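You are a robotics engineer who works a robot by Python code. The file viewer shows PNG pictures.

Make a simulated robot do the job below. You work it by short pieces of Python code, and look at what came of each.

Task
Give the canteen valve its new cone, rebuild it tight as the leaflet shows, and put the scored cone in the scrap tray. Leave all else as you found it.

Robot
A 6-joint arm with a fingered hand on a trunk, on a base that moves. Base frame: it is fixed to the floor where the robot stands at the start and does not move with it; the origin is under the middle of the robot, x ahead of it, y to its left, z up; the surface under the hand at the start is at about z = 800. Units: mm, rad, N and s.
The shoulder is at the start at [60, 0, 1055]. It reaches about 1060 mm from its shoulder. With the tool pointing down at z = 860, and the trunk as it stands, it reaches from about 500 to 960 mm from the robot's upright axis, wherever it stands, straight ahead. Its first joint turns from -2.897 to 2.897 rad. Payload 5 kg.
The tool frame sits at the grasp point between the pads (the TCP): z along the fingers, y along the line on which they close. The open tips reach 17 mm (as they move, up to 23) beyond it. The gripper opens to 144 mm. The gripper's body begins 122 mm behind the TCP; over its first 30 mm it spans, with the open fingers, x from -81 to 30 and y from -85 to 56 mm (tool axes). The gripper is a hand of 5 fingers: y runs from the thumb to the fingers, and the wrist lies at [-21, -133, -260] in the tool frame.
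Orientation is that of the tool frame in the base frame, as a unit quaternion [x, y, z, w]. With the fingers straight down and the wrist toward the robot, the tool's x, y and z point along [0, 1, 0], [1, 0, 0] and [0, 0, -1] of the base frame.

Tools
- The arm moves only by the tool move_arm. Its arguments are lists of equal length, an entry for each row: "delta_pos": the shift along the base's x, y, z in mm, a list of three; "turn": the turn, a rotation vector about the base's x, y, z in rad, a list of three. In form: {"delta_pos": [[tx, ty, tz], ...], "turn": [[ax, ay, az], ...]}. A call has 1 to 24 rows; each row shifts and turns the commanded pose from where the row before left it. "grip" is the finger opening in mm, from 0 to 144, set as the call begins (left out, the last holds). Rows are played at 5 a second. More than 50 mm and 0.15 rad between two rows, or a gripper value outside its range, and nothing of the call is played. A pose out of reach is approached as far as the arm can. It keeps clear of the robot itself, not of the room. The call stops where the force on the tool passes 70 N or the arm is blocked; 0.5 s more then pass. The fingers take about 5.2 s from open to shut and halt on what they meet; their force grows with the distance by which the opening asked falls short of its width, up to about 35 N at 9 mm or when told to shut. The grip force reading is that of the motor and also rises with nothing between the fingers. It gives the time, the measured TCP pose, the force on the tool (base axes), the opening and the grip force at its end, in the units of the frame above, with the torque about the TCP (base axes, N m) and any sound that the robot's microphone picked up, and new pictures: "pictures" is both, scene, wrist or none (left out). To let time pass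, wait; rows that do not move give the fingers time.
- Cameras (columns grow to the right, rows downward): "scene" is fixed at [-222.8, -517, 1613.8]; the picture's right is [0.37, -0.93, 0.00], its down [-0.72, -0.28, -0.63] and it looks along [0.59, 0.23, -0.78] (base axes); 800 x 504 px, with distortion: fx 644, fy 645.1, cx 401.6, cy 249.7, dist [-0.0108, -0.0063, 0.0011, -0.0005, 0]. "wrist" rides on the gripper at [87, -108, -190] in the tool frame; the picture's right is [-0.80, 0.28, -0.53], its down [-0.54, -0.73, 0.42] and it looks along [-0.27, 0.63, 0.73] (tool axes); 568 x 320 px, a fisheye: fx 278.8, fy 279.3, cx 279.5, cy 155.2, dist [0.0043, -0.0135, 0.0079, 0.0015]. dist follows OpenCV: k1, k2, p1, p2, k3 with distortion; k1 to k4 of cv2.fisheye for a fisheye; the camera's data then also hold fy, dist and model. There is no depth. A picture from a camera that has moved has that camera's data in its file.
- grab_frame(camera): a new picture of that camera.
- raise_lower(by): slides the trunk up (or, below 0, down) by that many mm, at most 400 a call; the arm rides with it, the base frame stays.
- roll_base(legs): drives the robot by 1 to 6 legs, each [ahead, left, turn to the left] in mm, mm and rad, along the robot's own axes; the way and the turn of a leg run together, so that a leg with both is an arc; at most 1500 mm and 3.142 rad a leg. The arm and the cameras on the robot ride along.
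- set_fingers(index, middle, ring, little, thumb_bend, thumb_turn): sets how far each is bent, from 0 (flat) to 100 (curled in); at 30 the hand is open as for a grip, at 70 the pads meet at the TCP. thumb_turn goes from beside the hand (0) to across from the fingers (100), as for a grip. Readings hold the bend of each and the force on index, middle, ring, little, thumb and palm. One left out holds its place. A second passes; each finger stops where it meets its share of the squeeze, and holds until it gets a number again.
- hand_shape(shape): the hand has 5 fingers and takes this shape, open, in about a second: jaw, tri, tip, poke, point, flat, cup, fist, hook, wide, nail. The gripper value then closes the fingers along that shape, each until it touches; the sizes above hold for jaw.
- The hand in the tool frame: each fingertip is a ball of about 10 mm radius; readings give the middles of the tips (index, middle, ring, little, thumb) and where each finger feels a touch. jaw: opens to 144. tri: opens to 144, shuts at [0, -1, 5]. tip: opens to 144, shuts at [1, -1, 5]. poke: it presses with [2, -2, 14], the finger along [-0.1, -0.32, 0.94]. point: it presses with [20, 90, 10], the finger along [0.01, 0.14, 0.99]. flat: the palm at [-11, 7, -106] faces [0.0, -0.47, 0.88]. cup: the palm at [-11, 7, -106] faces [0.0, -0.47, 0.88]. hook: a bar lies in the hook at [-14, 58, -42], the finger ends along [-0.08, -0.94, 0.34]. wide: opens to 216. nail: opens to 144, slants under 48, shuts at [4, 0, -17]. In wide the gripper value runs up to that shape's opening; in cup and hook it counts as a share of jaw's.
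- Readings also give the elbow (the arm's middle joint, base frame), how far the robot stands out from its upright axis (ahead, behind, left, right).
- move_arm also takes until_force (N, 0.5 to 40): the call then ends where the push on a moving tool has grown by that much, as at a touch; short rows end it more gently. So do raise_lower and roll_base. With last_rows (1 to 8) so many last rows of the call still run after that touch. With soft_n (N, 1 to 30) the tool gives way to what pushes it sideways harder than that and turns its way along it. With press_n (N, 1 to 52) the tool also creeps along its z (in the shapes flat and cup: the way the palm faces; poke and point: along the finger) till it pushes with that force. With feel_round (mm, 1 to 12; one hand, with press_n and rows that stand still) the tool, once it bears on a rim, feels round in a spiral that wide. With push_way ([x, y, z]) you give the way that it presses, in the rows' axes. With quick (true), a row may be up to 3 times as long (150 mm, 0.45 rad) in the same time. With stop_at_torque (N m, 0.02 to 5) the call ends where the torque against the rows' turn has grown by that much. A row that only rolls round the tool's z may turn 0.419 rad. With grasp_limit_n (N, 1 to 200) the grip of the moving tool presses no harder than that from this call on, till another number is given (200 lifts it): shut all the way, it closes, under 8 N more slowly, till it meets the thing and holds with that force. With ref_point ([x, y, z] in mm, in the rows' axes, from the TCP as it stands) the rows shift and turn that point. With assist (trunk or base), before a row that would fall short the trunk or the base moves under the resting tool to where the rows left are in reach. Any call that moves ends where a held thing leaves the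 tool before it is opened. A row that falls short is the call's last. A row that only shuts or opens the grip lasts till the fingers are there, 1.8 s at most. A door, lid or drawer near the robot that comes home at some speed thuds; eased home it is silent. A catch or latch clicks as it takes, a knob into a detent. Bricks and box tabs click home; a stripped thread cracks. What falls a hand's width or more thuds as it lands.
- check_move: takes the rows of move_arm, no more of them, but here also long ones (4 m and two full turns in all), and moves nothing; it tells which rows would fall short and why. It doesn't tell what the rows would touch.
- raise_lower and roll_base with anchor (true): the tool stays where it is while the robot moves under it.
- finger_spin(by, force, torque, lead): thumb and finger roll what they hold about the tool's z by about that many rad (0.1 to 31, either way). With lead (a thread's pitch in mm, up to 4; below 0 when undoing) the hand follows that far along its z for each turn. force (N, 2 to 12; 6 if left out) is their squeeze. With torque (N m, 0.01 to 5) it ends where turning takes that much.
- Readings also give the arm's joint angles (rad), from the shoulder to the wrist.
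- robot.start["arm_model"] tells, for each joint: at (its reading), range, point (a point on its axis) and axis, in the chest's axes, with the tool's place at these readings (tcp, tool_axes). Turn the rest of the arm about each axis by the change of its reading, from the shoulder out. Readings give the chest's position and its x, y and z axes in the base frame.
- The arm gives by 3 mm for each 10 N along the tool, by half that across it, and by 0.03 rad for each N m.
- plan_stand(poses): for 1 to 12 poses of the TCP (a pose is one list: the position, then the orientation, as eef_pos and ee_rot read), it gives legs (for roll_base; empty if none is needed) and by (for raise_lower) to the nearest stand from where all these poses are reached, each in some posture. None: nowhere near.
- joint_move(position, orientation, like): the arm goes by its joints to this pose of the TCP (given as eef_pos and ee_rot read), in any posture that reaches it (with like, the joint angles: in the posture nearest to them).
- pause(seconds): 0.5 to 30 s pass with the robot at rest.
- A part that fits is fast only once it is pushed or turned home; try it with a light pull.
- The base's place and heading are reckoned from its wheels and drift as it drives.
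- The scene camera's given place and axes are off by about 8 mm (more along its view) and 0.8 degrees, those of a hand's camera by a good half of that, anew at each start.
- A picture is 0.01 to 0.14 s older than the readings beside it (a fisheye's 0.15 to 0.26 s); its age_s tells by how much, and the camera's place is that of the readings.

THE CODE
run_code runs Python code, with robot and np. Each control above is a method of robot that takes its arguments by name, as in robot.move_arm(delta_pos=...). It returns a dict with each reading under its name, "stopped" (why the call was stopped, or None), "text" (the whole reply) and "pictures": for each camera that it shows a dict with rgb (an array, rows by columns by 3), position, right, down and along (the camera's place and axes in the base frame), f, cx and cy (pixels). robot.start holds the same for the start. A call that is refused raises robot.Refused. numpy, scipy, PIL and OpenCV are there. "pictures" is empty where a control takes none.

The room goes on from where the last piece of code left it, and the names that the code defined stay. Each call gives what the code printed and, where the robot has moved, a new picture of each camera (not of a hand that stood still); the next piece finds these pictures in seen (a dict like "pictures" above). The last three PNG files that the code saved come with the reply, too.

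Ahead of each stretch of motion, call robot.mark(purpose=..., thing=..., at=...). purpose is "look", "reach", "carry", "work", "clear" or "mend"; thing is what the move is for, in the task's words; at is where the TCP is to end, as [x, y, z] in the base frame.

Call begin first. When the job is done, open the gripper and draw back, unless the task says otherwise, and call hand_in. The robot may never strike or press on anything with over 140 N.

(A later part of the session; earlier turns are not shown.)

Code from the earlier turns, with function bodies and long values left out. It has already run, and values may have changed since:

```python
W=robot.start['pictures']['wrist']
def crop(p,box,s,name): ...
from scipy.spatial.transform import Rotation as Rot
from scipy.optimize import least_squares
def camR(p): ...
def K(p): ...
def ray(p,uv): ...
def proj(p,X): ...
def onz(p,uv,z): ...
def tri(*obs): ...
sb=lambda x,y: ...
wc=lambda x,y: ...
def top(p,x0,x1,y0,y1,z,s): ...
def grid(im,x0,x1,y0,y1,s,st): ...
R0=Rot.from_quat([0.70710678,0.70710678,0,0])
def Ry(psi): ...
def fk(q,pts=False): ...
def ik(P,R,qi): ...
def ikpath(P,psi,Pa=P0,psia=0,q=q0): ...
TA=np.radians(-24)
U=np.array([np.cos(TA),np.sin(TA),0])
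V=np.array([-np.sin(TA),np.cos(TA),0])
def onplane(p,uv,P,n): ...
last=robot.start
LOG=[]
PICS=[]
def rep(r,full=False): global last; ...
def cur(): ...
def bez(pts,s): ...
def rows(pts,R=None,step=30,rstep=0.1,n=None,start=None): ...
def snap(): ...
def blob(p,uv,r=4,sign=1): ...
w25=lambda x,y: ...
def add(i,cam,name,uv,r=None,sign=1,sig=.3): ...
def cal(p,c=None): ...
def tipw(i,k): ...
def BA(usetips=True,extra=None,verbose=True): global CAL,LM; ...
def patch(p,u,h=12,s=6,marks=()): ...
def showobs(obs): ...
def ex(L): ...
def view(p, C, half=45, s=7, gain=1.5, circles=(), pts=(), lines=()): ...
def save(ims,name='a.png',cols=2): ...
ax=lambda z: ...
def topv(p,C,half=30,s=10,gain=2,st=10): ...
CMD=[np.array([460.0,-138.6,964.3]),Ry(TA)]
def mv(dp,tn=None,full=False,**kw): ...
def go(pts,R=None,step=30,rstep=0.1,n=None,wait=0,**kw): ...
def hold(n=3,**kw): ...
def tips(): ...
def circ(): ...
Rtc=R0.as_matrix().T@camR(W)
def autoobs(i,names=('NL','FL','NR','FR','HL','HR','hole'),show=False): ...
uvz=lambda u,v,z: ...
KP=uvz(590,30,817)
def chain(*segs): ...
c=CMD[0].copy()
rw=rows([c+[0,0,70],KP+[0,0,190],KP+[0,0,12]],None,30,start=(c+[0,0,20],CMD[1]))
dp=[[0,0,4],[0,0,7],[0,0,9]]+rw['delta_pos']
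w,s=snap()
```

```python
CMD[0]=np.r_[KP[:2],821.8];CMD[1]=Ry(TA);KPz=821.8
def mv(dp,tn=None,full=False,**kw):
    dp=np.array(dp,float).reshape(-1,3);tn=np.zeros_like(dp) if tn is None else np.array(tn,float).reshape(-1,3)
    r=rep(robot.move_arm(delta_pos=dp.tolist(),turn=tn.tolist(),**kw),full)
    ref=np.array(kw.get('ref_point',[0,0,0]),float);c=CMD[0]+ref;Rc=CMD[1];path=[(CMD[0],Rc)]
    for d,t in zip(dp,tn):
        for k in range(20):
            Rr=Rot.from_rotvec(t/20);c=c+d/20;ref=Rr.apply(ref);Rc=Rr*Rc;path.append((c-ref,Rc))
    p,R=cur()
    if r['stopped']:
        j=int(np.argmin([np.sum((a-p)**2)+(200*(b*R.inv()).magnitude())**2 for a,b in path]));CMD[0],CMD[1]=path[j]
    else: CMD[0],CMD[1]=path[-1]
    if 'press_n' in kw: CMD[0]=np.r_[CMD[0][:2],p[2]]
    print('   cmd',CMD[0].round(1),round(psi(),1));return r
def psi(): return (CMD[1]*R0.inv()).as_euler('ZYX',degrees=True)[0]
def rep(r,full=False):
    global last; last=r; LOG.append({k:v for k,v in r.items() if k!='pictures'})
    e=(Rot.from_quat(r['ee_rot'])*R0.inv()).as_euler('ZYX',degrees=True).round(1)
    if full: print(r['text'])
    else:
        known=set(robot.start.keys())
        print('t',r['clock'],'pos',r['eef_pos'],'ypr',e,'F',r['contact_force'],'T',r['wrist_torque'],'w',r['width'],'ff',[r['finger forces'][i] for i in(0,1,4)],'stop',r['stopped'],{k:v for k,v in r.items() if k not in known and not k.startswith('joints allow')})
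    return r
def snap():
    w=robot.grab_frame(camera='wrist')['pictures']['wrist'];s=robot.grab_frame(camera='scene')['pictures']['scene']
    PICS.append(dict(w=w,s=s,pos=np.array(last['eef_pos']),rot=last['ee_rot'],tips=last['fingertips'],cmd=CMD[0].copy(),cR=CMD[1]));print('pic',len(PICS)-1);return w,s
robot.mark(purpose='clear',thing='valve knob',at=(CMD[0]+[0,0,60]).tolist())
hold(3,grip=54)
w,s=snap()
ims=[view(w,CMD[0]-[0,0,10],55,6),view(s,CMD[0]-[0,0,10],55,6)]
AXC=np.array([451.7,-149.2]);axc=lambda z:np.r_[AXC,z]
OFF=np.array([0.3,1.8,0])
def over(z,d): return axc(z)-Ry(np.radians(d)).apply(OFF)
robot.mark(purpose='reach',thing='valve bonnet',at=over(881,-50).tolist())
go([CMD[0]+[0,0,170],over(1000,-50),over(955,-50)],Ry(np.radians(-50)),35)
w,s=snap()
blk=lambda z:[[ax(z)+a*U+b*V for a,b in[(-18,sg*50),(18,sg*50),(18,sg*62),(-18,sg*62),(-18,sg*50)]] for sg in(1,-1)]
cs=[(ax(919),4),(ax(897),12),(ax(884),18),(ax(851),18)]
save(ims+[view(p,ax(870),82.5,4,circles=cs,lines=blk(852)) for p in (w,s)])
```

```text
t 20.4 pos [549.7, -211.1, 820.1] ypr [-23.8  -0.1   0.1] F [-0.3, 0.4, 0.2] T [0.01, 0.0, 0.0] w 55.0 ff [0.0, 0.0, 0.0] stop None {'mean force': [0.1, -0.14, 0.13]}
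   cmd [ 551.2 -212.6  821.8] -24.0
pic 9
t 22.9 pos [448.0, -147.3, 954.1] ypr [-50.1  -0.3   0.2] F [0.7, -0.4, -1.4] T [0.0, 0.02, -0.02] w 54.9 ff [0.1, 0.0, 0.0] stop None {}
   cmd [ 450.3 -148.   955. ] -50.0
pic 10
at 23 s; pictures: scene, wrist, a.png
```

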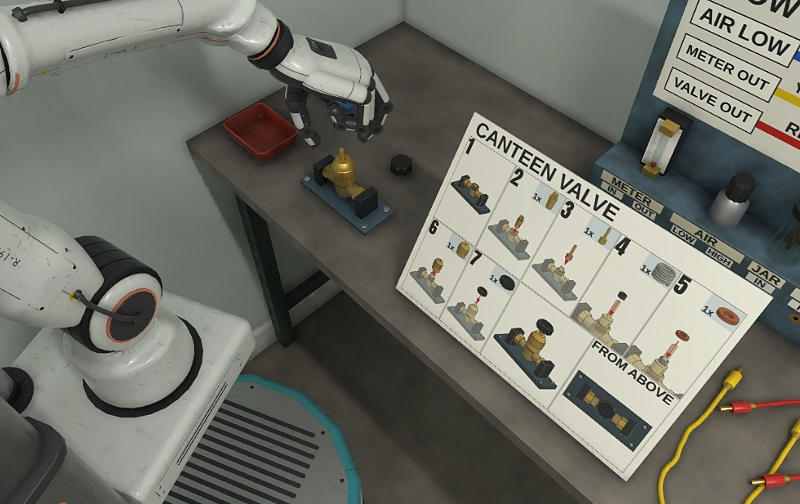

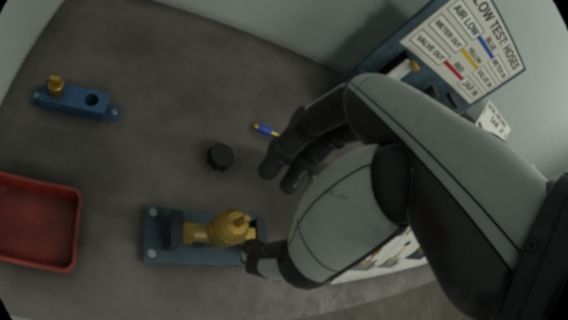

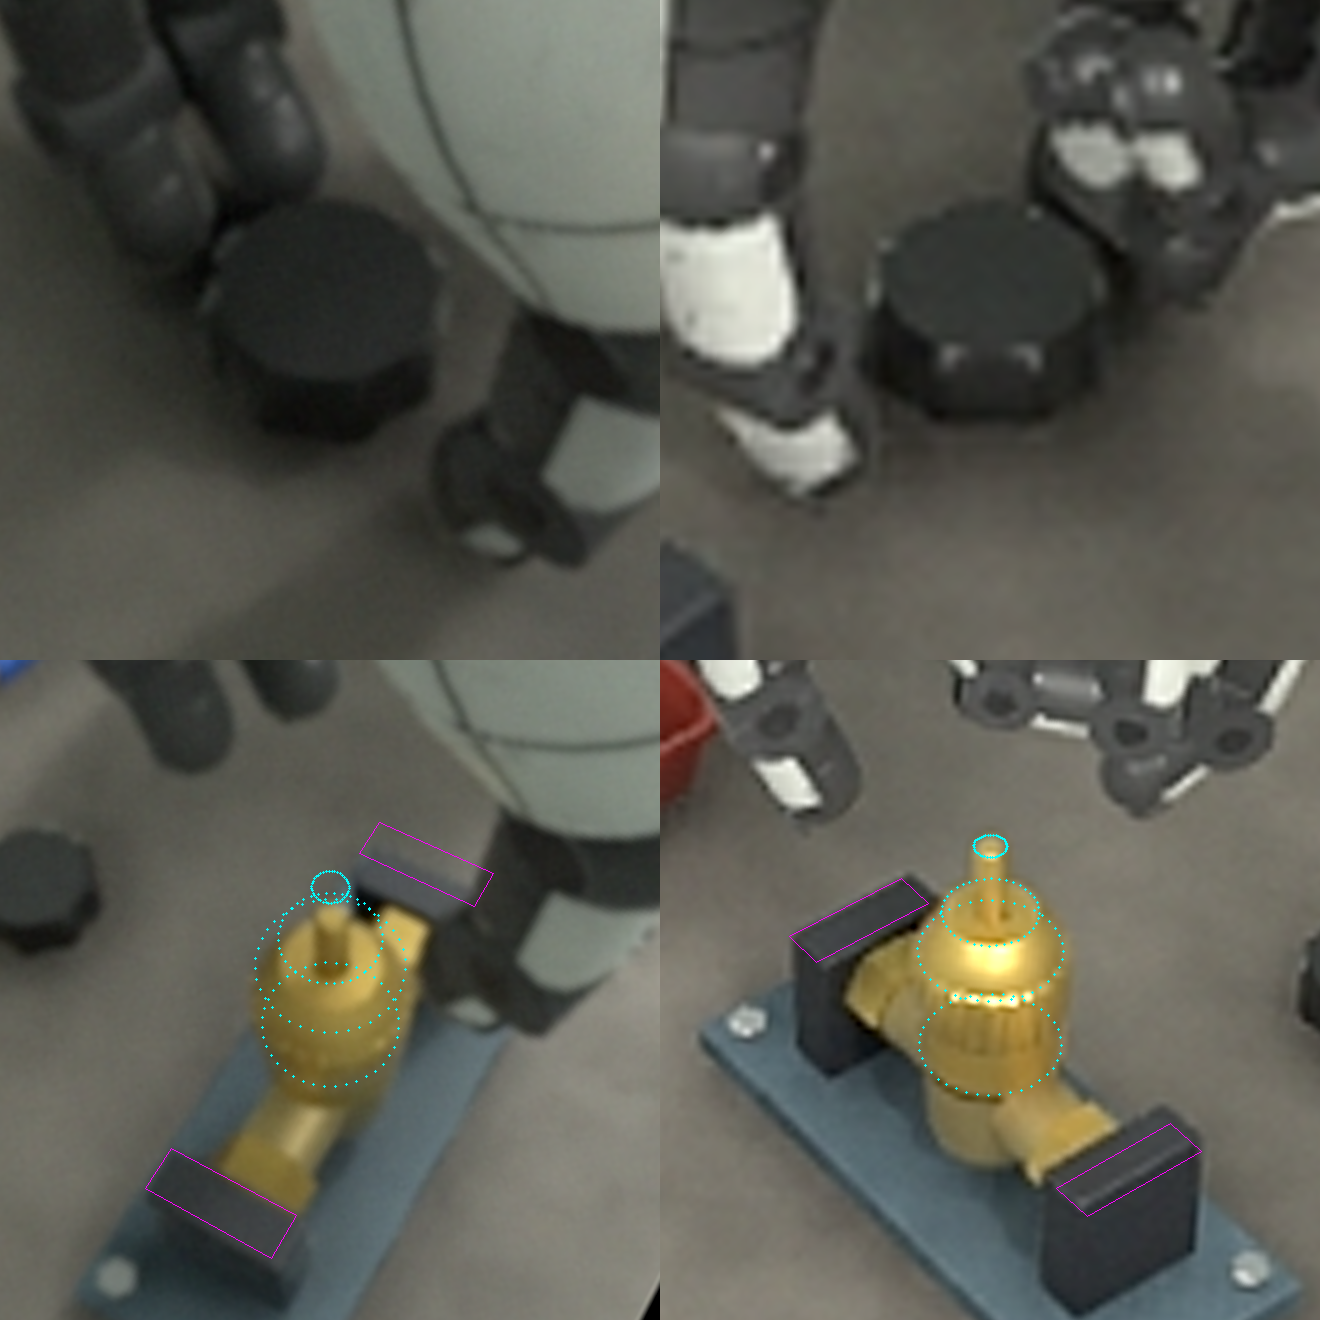

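```python
w,s=snap()
for p in (PICS[10]['w'],seen['wrist'],w): print(p['position'],p['along'],p['age_s'])
autoobs(10);autoobs(11)
save([view(p,ax(870),82.5,4,circles=cs,lines=blk(852),pts=[LM[k] for k in('NL','FL','FR')]) for p in (PICS[10]['w'],w)])
for i in (7,8,9): autoobs(i)
```

```text
pic 11
[ 444.7   -7.4 1142.4] [ 0.201 -0.653 -0.73 ] 0.231
[ 444.7   -7.4 1142.4] [ 0.201 -0.653 -0.73 ] 0.231
[ 444.7   -7.4 1142.4] [ 0.201 -0.653 -0.73 ] 0.231
10 [('HL', array([-0.2,  2.3]))]
11 [('HL', array([-0.2,  2.3]))]
7 [('FL', array([1.4, 0.6])), ('HR', array([ 0.8, -1. ])), ('hole', array([1.5, 0.8]))]
   camera shift by landmarks [ 0.17  1.09 -0.53]
8 [('FL', array([ 0.6, -0.7])), ('HR', array([ 0.6, -1.6])), ('hole', array([1.6, 0.2]))]
   camera shift by landmarks [-0.67  0.59 -0.34]
9 [('FL', array([ 1.6, -0.1])), ('HR', array([ 1.4, -1.6])), ('hole', array([2.2, 0.2]))]
   camera shift by landmarks [-0.33  1.32 -0.89]
at 23 s; pictures: a.png
```

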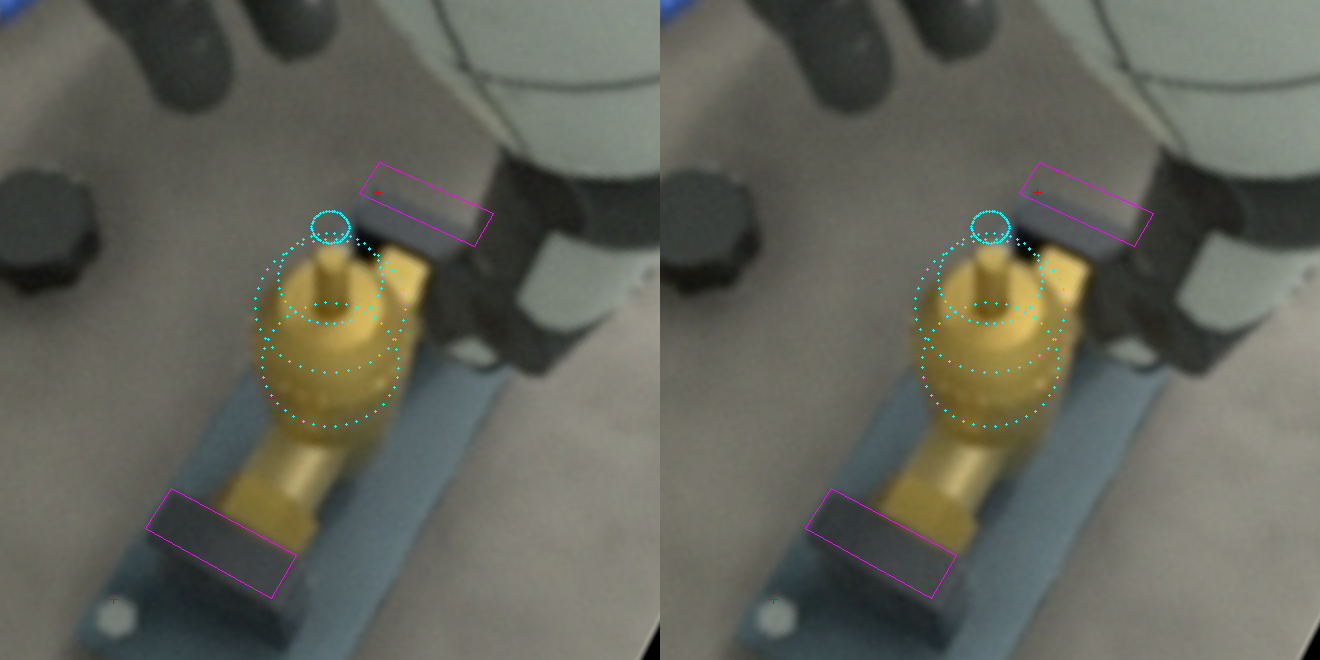

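```python
rep(robot.pause(seconds=0.5));w,s=snap();print(w['position'],w['age_s'])
autoobs(12)
save([view(p,ax(870),82.5,4,circles=cs,lines=blk(852),pts=[LM[k] for k in('NL','FL','FR')]) for p in (PICS[10]['w'],w)])
print([round(P['w']['age_s'],2) for P in PICS])
```

```text
t 23.4 pos [448.0, -147.4, 954.3] ypr [-50.   -0.1   0.2] F [-0.5, -0.3, -0.8] T [-0.01, -0.02, 0.04] w 54.9 ff [0.0, 0.1, 0.1] stop None {'mean force': [-0.38, 0.5, 0.3]}
pic 12
[ 444.9   -7.7 1142.8] 0.205
12 [('NL', array([-2.,  1.])), ('FL', array([-2. ,  0.9])), ('HL', array([-1.1,  0.5])), ('HR', array([-1.6,  0.5])), ('hole', array([-1.5,  0.4]))]
   camera shift by landmarks [ 0.1  -2.29  0.48]
[0.21, 0.21, 0.22, 0.23, 0.23, 0.21, 0.23, 0.22, 0.22, 0.23, 0.23, 0.23, 0.2]
at 23 s; pictures: scene, wrist, a.png
```

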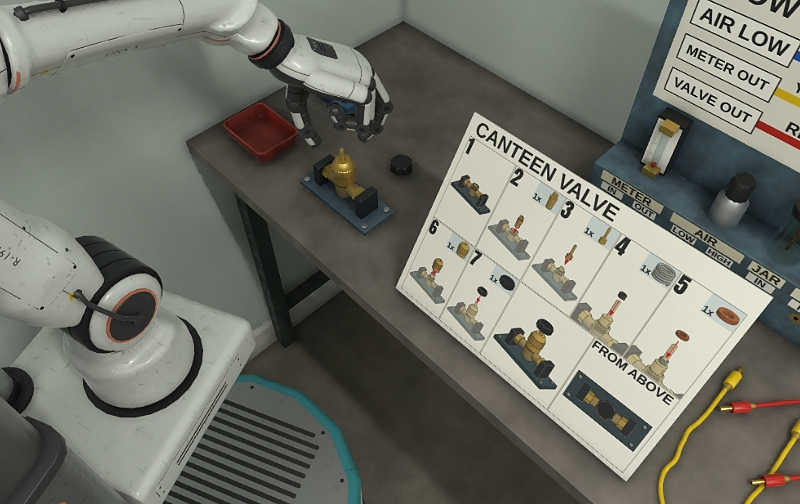

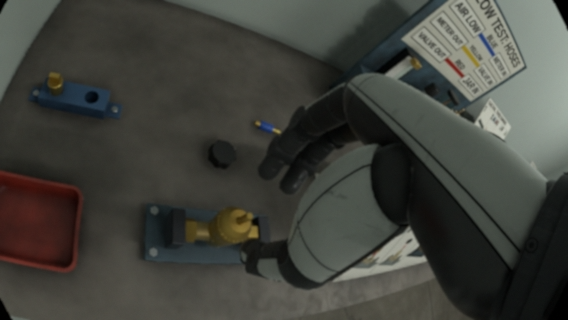

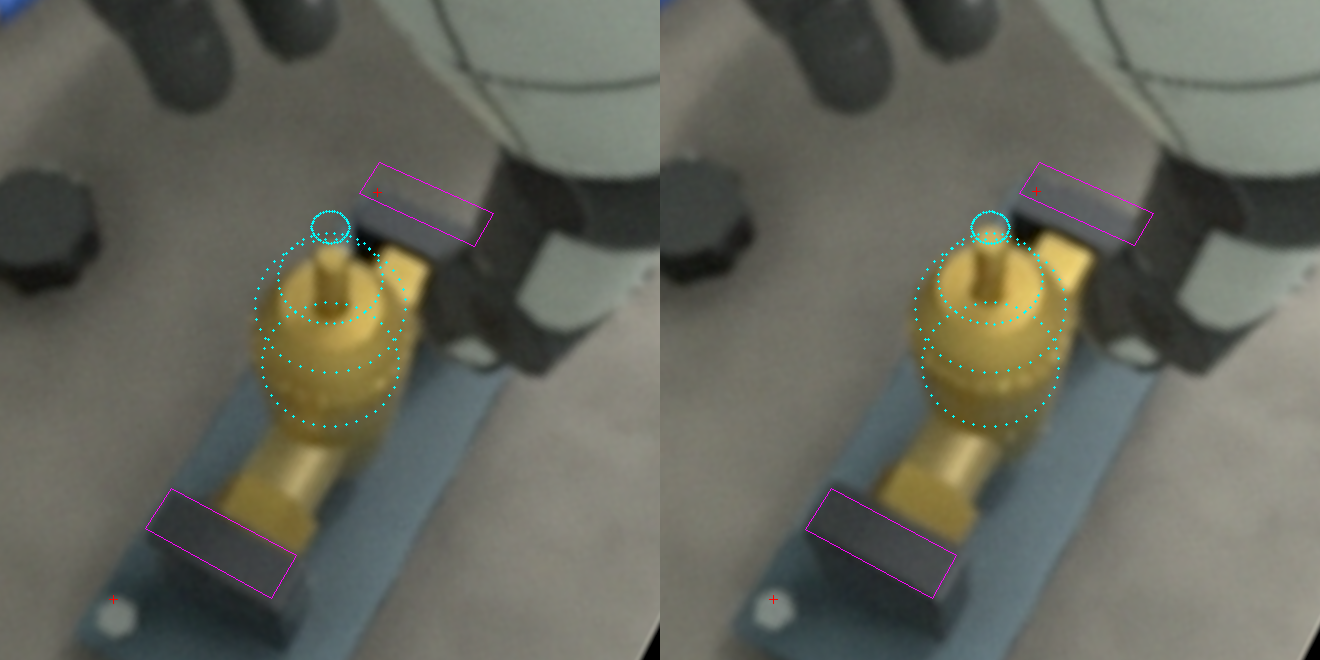

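```python
go([over(881,-50)],step=20,grip=48)
hold(9,grip=0,grasp_limit_n=200);circ()
w,s=snap();save([view(p,ax(880),55,6,circles=cs) for p in (w,s)])
ref=(CMD[1].apply(OFF)).tolist()
print(robot.check_move(delta_pos=[[0,0,0]]*10,turn=[[0,0,.2]]*10)['text'])
```

```text
t 24.8 pos [449.5, -147.5, 880.6] ypr [-50.    0.1  -0.1] F [-0.4, -0.4, -0.5] T [-0.02, 0.01, 0.01] w 48.1 ff [0.1, 0.0, 0.1] stop None {}
   cmd [ 450.3 -148.   881. ] -50.0
t 27.6 pos [449.4, -147.6, 880.7] ypr [-50.   -0.    0.1] F [-0.9, -0.3, -0.5] T [0.0, 0.01, -0.02] w 32.1 ff [11.1, 12.5, 22.0] stop None {'mean force': [-0.18, -0.7, 0.18], 'touch': [[9.2, 21.8, 4.3], [-7.9, 19.9, 4.6], None, None, [-0.1, -15.2, 4.6]]}
   cmd [ 450.3 -148.   881. ] -50.0
tips [[11.5, 28.3, 5.2], [-12.1, 25.3, 5.3], [0.3, -23.4, 4.1]] circle [ 453.5 -148.3] 26.7
pic 13
every row is in reach
fingertips at the last pose, as now bent (base frame): [[450.0, -117.0, 875.0], [471.0, -129.0, 875.0], [478.0, -168.0, 973.0], [494.0, -177.0, 980.0], [438.0, -168.0, 876.0]]
at 28 s; pictures: scene, wrist, a.png
```

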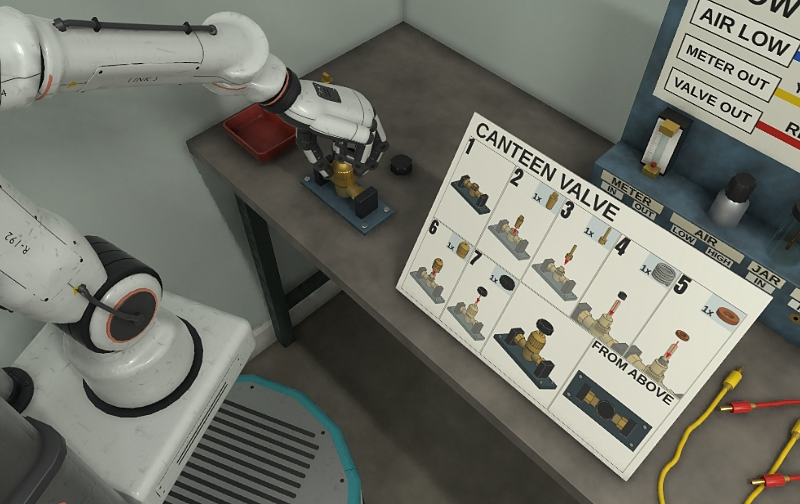

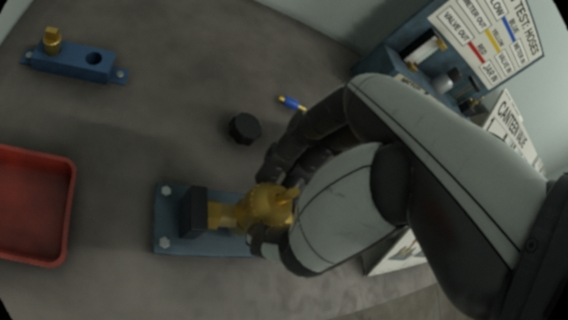

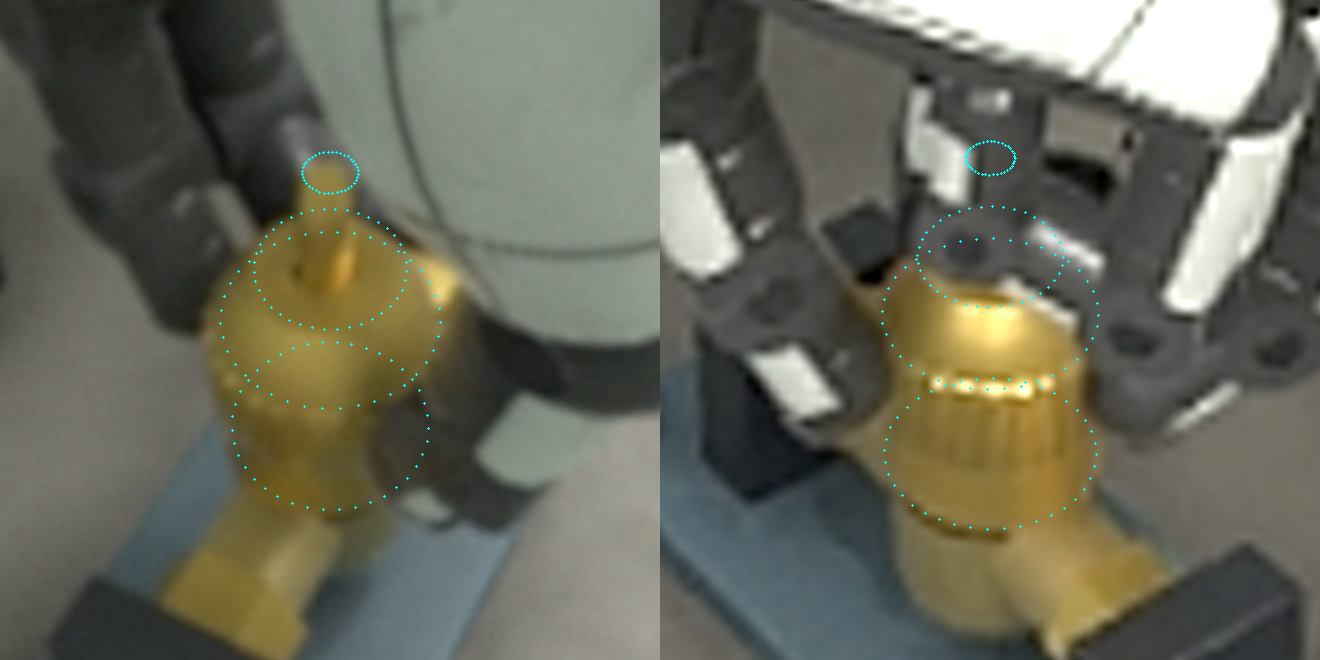

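```python
AXC=np.array([452.6,-149.0])
def turn(deg,n,dz=0,ease=True,wait=0,**kw):
    t=np.linspace(0,1,n+1);e=np.diff(.5*t+.5*(3*t**2-2*t**3) if ease else t)
    ref=np.r_[AXC-CMD[0][:2],0]
    return mv([[0,0,dz*k] for k in e]+[[0,0,0]]*wait,[[0,0,np.radians(deg)*k] for k in e]+[[0,0,0]]*wait,ref_point=ref.tolist(),**kw)
robot.mark(purpose='work',thing='unscrew the valve bonnet',at=CMD[0].tolist())
turn(5,2,ease=False);circ()
turn(20,5,0.1,ease=False,stop_at_torque=1.5,wait=2);circ()
w,s=snap();save([view(p,ax(880),55,6) for p in (w,s)])
```

```text
t 28.5 pos [448.0, -148.1, 880.6] ypr [-45.3  -0.   -0.3] F [-3.5, -3.6, 0.1] T [-0.02, -0.01, -0.29] w 30.6 ff [14.0, 17.7, 31.7] stop None {'touch': [[9.7, 21.6, 4.8], [-8.7, 18.9, 4.9], None, None, [1.0, -16.1, 4.4]]}
   cmd [ 450.2 -148.2  881. ] -45.0
tips [[11.5, 28.3, 5.2], [-13.7, 25.3, 5.7], [2.7, -22.6, 4.1]] circle [ 451.8 -149.7] 26.4
t 29.9 pos [449.2, -149.6, 879.8] ypr [-25.2   0.    0. ] F [-1.2, -3.1, -0.3] T [-0.06, -0.06, -0.11] w 29.3 ff [13.4, 20.8, 33.3] stop None {'mean force': [-0.99, -1.94, 0.0], 'touch': [[10.7, 21.1, 4.4], [-8.7, 20.1, 4.9], None, None, [-1.2, -16.1, 3.2]]}
   cmd [ 450.1 -149.1  881.1] -25.0
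tips [[12.8, 27.1, 5.3], [-13.7, 25.3, 5.7], [-0.4, -22.4, 4.0]] circle [ 453.  -150.2] 26.2
pic 14
at 30 s; pictures: scene, wrist, a.png
```

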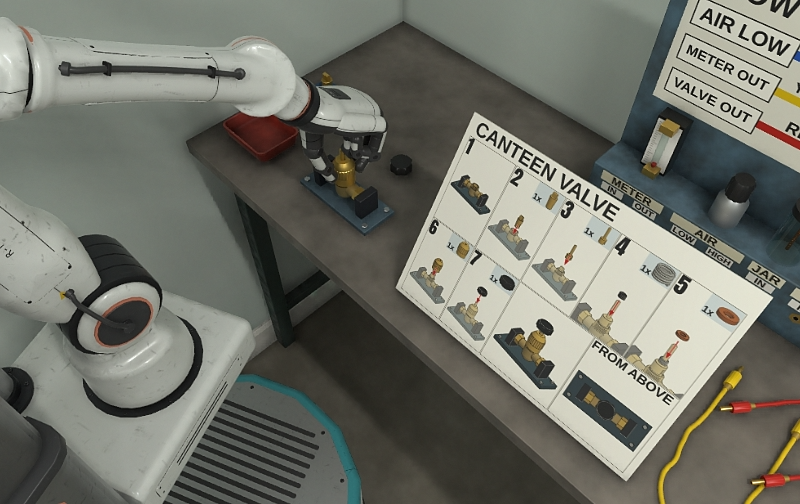

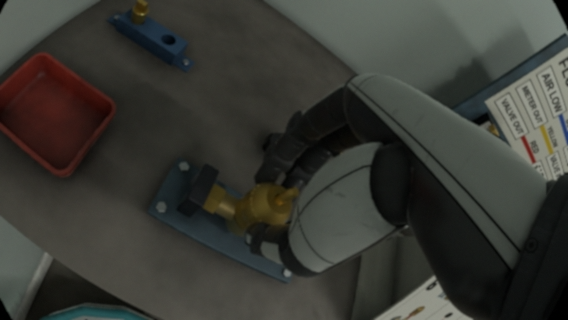

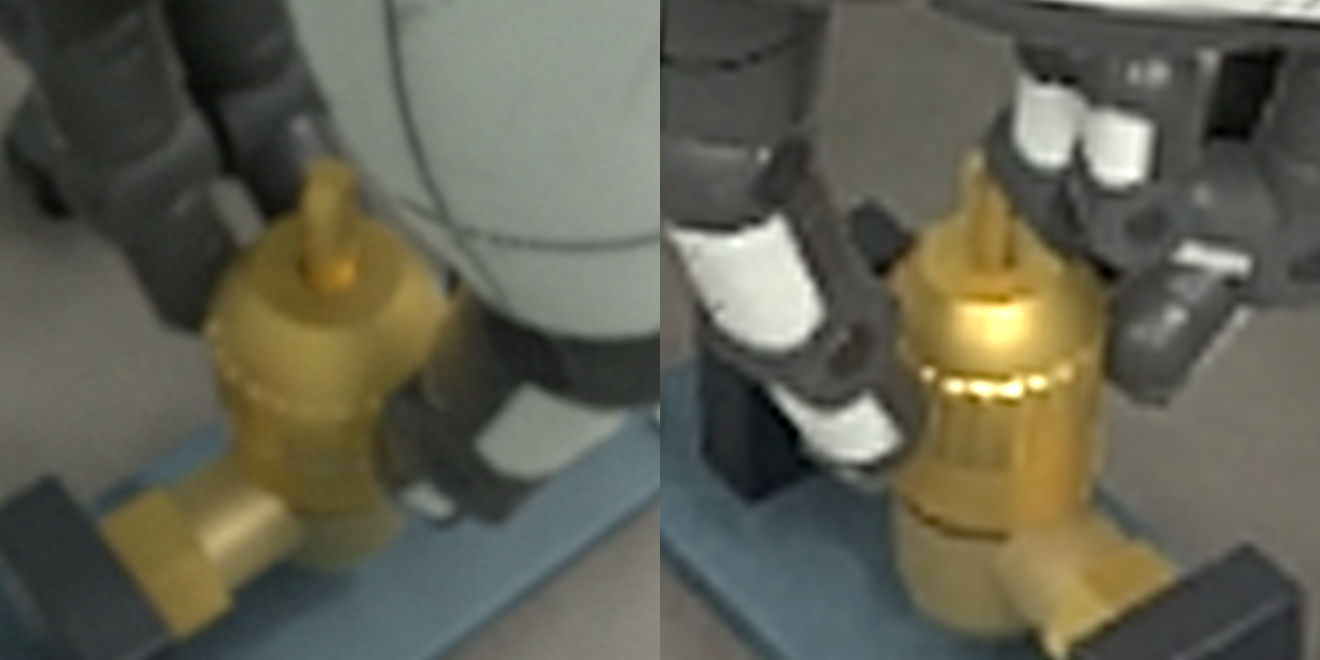

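```python
turn(85,10,0.6,wait=3,stop_at_torque=1.0);circ()
w,s=snap();save([view(p,ax(880),55,6) for p in (w,s)])
print(last['joint angles'])
```

```text
t 32.6 pos [451.7, -152.6, 880.3] ypr [60.1 -0.  -0.1] F [2.4, -2.7, -0.1] T [-0.01, -0.06, -0.06] w 29.2 ff [13.6, 18.0, 32.5] stop None {'mean force': [2.64, -2.73, 0.26], 'touch': [[9.5, 21.4, 4.7], [-8.8, 20.1, 4.9], None, None, [-1.0, -16.1, 4.2]]}
   cmd [ 452.5 -151.5  881.7] 60.0
tips [[12.8, 27.1, 5.3], [-13.1, 25.7, 5.0], [-2.0, -22.7, 4.1]] circle [ 452.5 -149. ] 26.4
pic 15
[0.684, 0.082, 0.0, 2.018, 0.25, 1.48, -2.452]
at 33 s; pictures: scene, wrist, a.png
```

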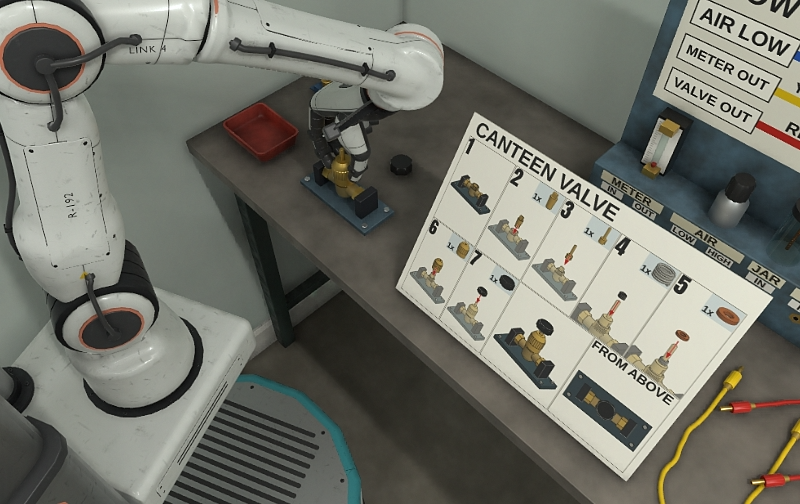

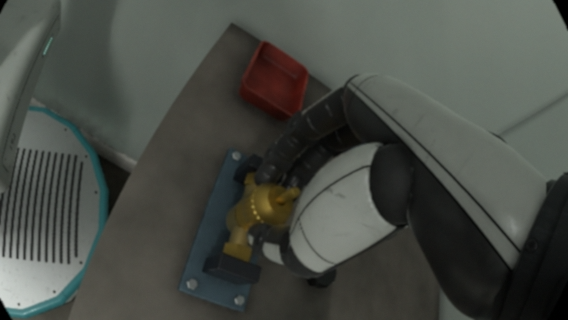

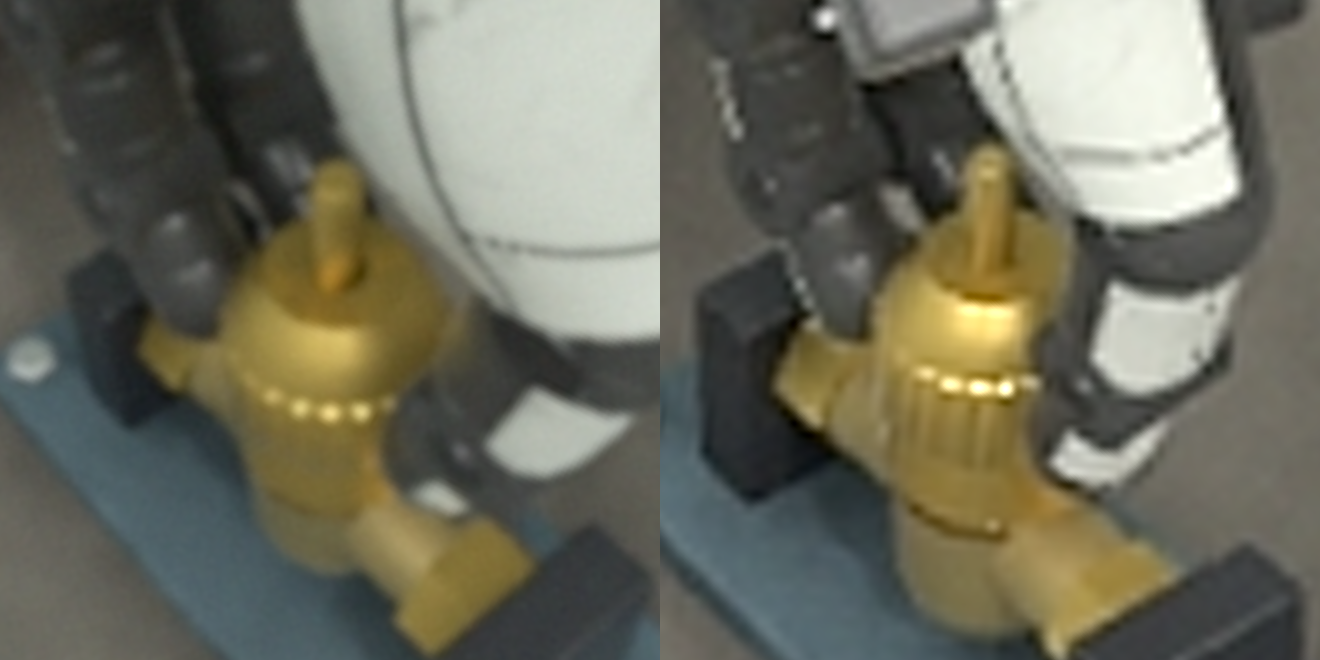

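```python
AXC=np.array([453.0,-149.1]);OFF=np.array([0.3,2.4,0]);TURNED=110
def back(deg,z,grip=45):
    # open and swing the hand back round the valve axis
    a0=psi();n=8;t=np.linspace(0,1,n+1);e=.5*t+.5*(3*t**2-2*t**3)
    P=np.array([over(CMD[0][2]+(z-CMD[0][2])*k,a0+(deg-a0)*k) for k in e]);P+=np.outer(1-e,CMD[0]-P[0])
    return mv([[0,0,0]]*3+np.diff(P,axis=0).tolist(),[[0,0,0]]*3+[[0,0,np.radians(deg-a0)*k] for k in np.diff(e)],grip=grip)
def unstroke():
    global TURNED
    back(-50,881+TURNED/360*2)
    hold(5,grip=0,grasp_limit_n=18);circ();snap()
    turn(110,10,1.9,wait=3,stop_at_torque=1.0);circ();TURNED+=110
    snap();return last['mean force'][2]
try:
    print(unstroke())
except robot.Refused as e: print('refused',e)
w,s=PICS[-1]['w'],PICS[-1]['s'];save([view(p,ax(880),55,6) for p in (w,s)])
```

```text
t 37.3 pos [449.1, -147.3, 881.5] ypr [-49.9  -0.1   0.1] F [0.1, 0.2, -0.1] T [-0.05, -0.01, -0.04] w 46.5 ff [0.0, 0.1, 0.0] stop None {}
   cmd [ 451.2 -147.5  881.6] -50.0
t 39.7 pos [449.1, -147.2, 881.0] ypr [-49.9   0.   -0.1] F [-0.1, 0.3, -0.4] T [0.01, 0.03, -0.07] w 34.0 ff [7.8, 7.3, 14.9] stop None {'mean force': [0.44, -0.66, -0.1], 'touch': [[11.2, 20.0, 4.7], [-9.2, 20.3, 4.9], None, None, [-1.2, -15.5, 5.3]]}
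   cmd [ 451.2 -147.5  881.6] -50.0
tips [[12.9, 26.7, 4.8], [-13.2, 28.2, 4.6], [-0.1, -24.4, 4.1]] circle [ 450.  -150.6] 27.6
pic 16
t 42.9 pos [451.3, -152.0, 881.3] ypr [59.7  0.1 -0. ] F [0.4, -2.6, -1.8] T [-0.02, 0.01, -0.03] w 33.0 ff [6.8, 7.6, 15.8] stop None {'mean force': [-1.27, -2.06, -0.97], 'touch': [[10.2, 19.9, 4.5], [-8.9, 21.0, 4.9], None, None, [-2.5, -17.5, 4.1]]}
   cmd [ 452.1 -151.3  883.5] 60.0
tips [[12.9, 26.7, 4.8], [-13.3, 27.1, 4.5], [0.0, -24.8, 4.2]] circle [ 453.2 -150. ] 27.5
pic 17
-0.97
at 43 s; pictures: scene, wrist, a.png
```

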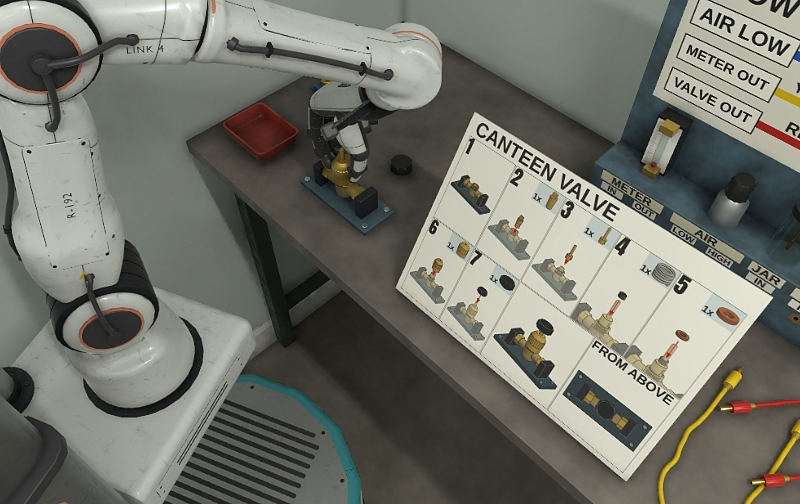

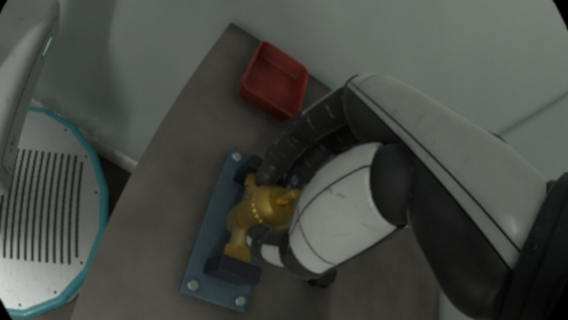

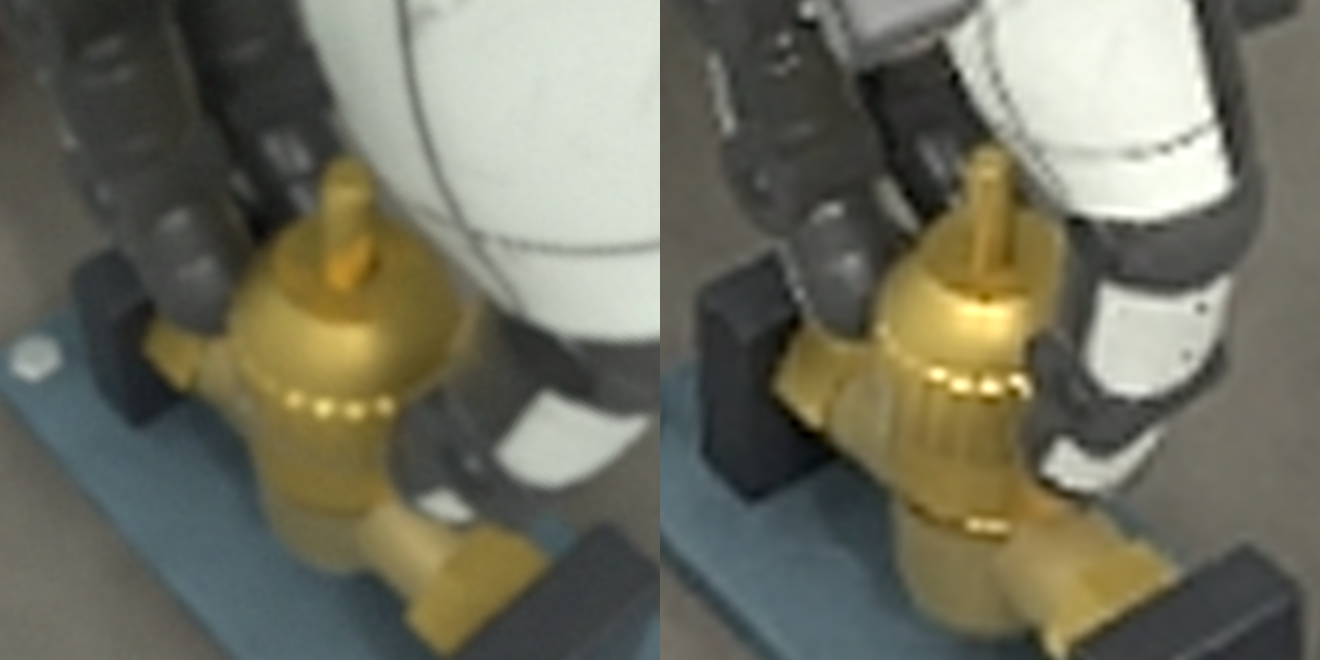

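```python
AXC=np.array([453.0,-149.4])
def unstroke():
    global TURNED
    back(-50,881+TURNED/360*2)
    hold(4,grip=0,grasp_limit_n=18)
    turn(110,10,3.8,wait=3,stop_at_torque=1.0);circ();TURNED+=110
    snap();return last['mean force'][2]
ims=[view(PICS[17]['s'],ax(880),45,5)]
for k in range(2):
    fz=unstroke();print(TURNED,fz);ims.append(view(PICS[-1]['s'],ax(880),45,5))
    if fz>-2.2 or last.get('heard') or last['stopped']: break
save(ims,cols=3)
```

```text
t 47.3 pos [449.9, -146.8, 881.7] ypr [-50.1  -0.3   0.2] F [0.6, 0.4, 0.5] T [0.03, -0.01, 0.0] w 43.7 ff [0.0, 0.0, 0.0] stop None {}
   cmd [ 451.2 -147.8  882.2] -50.0
t 49.2 pos [449.9, -148.4, 880.5] ypr [-49.9  -0.4  -0. ] F [0.0, -0.8, 0.0] T [-0.04, -0.01, 0.01] w 32.1 ff [8.4, 7.9, 15.0] stop None {'mean force': [0.33, -1.18, -0.05], 'touch': [[9.7, 21.2, 5.0], [-9.6, 19.1, 4.7], None, None, [0.2, -15.5, 4.2]]}
   cmd [ 451.2 -147.8  882.2] -50.0
t 52.7 pos [452.4, -151.3, 881.6] ypr [60.1 -0.1 -0.2] F [2.0, 0.4, -6.1] T [0.0, 0.01, -0.04] w 31.9 ff [7.0, 10.3, 13.5] stop None {'mean force': [3.08, -1.7, -7.47], 'touch': [[8.4, 20.9, 4.7], [-10.3, 19.2, 5.3], None, None, [-0.1, -16.9, 4.3]]}
   cmd [ 452.1 -151.6  886. ] 60.0
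tips [[13.1, 26.8, 5.4], [-12.4, 26.0, 6.4], [-0.9, -24.8, 3.7]] circle [ 452.6 -148.7] 27.2
pic 18
330 -7.47
t 57.7 pos [449.1, -147.2, 882.0] ypr [-50.2  -0.    0.1] F [1.0, -0.2, 0.4] T [0.01, -0.01, 0.02] w 45.1 ff [0.0, 0.1, 0.0] stop None {}
   cmd [ 451.2 -147.8  882.8] -50.0
t 59.8 pos [449.6, -147.7, 881.5] ypr [-50.   -0.1  -0. ] F [0.2, -2.6, 0.2] T [-0.07, -0.02, 0.01] w 32.9 ff [5.5, 6.7, 10.3] stop None {'mean force': [0.09, -1.07, -0.17], 'touch': [[8.9, 19.7, 5.7], [-8.5, 19.8, 5.7], None, None, [-0.1, -16.0, 3.5]]}
   cmd [ 451.2 -147.8  882.8] -50.0
t 63.0 pos [452.7, -152.3, 883.4] ypr [60.3 -0.2 -0.2] F [2.8, -3.4, -5.4] T [0.01, 0.01, 0.0] w 31.1 ff [5.9, 8.7, 15.5] stop None {'mean force': [2.33, -3.3, -6.53], 'touch': [[8.5, 20.6, 6.1], [-7.4, 19.7, 5.0], None, None, [-1.6, -17.5, 4.1]]}
   cmd [ 452.1 -151.6  886.6] 60.0
tips [[13.7, 27.0, 5.4], [-12.0, 25.7, 4.7], [-0.9, -24.7, 4.1]] circle [ 452.1 -149.2] 27.2
pic 19
440 -6.53
at 63 s; pictures: scene, wrist, a.png
```

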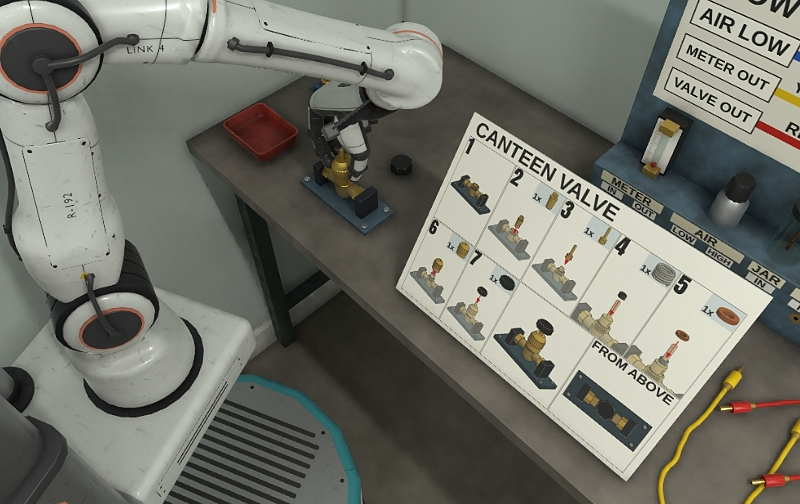

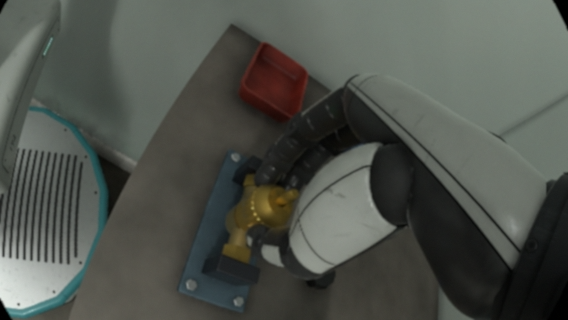

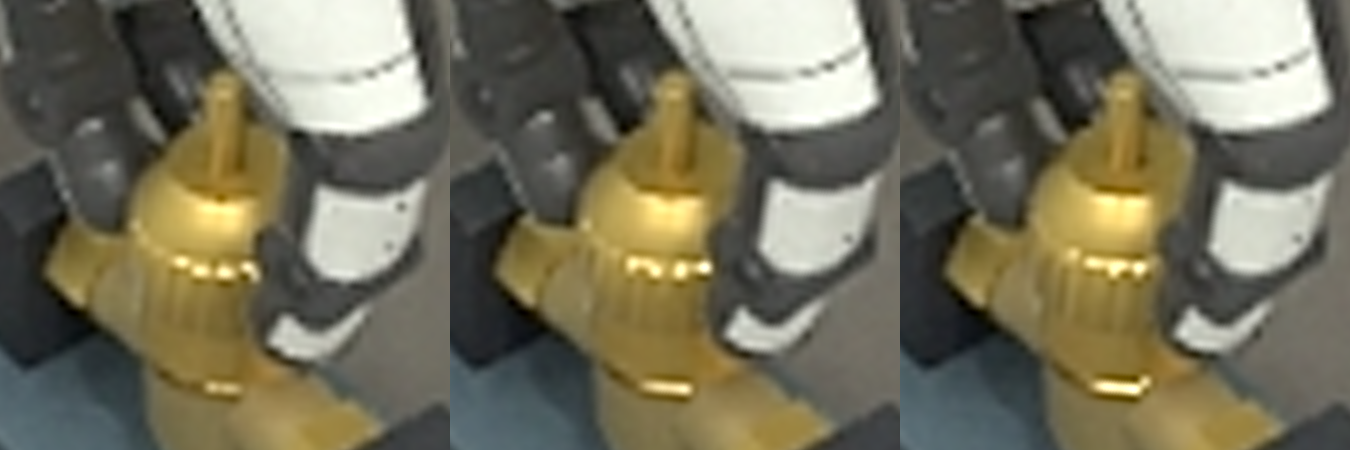

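```python
AXC=np.array([453.3,-149.3])
def unstroke():
    global TURNED
    back(-55,881+TURNED/360*1.3)
    hold(4,grip=0,grasp_limit_n=18)
    turn(120,9,2.9,wait=3,stop_at_torque=1.0);TURNED+=120
    snap();return last['mean force'][2]
ims=[]
for k in range(4):
    fz=unstroke();print('==',TURNED,fz);ims.append(view(PICS[-1]['s'],ax(880),45,5))
    if fz>-2.2 or last.get('heard') or last['stopped']: break
save(ims,cols=2)
```

```text
t 68.2 pos [449.8, -147.3, 882.3] ypr [-55.2  -0.3   0. ] F [0.1, 0.0, 0.2] T [0.02, -0.01, 0.03] w 46.2 ff [0.1, 0.1, 0.1] stop None {}
   cmd [ 451.7 -147.5  882.6] -55.0
t 70.2 pos [449.8, -147.5, 882.0] ypr [-55.1  -0.3  -0.1] F [0.3, -1.4, 0.2] T [0.0, 0.0, -0.01] w 34.7 ff [5.4, 5.0, 9.0] stop None {'mean force': [0.48, -0.82, 0.28], 'touch': [[9.1, 20.8, 4.5], [-6.9, 20.9, 5.4], None, None, [-0.5, -16.7, 2.7]]}
   cmd [ 451.7 -147.5  882.6] -55.0
t 73.5 pos [452.2, -152.6, 882.9] ypr [64.9 -0.  -0.1] F [1.9, -1.8, -2.0] T [-0.06, 0.01, -0.02] w 31.4 ff [7.9, 7.8, 15.6] stop None {'mean force': [0.95, -0.98, -1.86], 'touch': [[8.7, 18.7, 5.4], [-9.6, 18.7, 4.7], None, None, [-1.1, -16.7, 3.4]]}
   cmd [ 452.6 -151.6  885.5] 65.0
pic 20
== 560 -1.86
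at 74 s; pictures: scene, wrist, a.png
```

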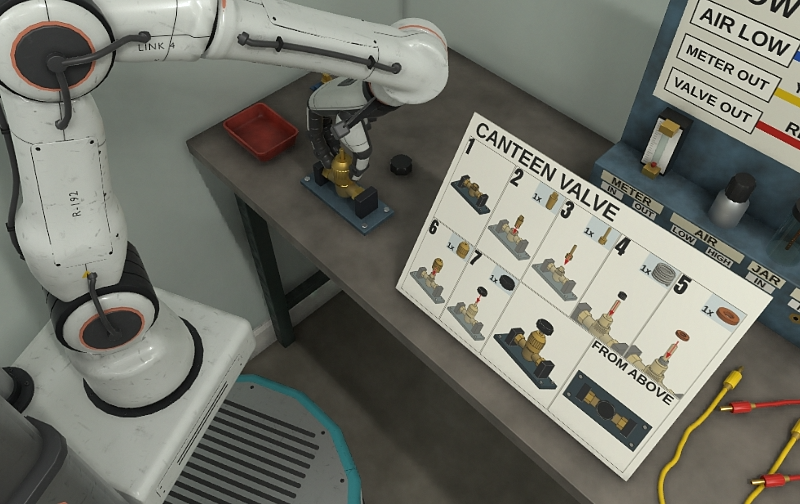

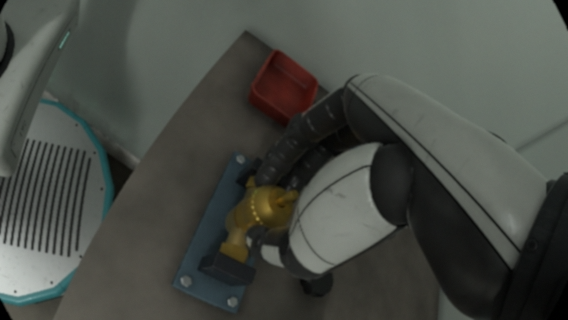

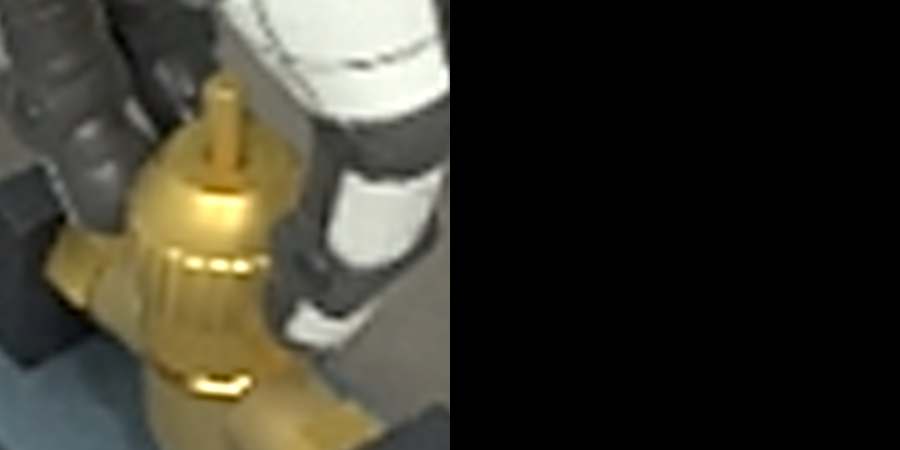

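```python
mv([[0,0,1.5]]*2+[[0,0,0]]*3);w,s=snap();save([view(p,ax(880),55,6) for p in (w,s)])
```

```text
t 74.6 pos [452.1, -152.6, 883.4] ypr [64.9 -0.1  0. ] F [3.8, -1.0, -7.7] T [-0.06, -0.02, -0.04] w 30.7 ff [7.3, 8.3, 14.7] stop None {'mean force': [3.34, -1.36, -8.04], 'touch': [[9.9, 18.9, 6.0], [-8.9, 18.8, 4.9], None, None, [-1.6, -16.9, 4.2]]}
   cmd [ 452.6 -151.6  888.5] 65.0
pic 21
at 75 s; pictures: scene, wrist, a.png
```

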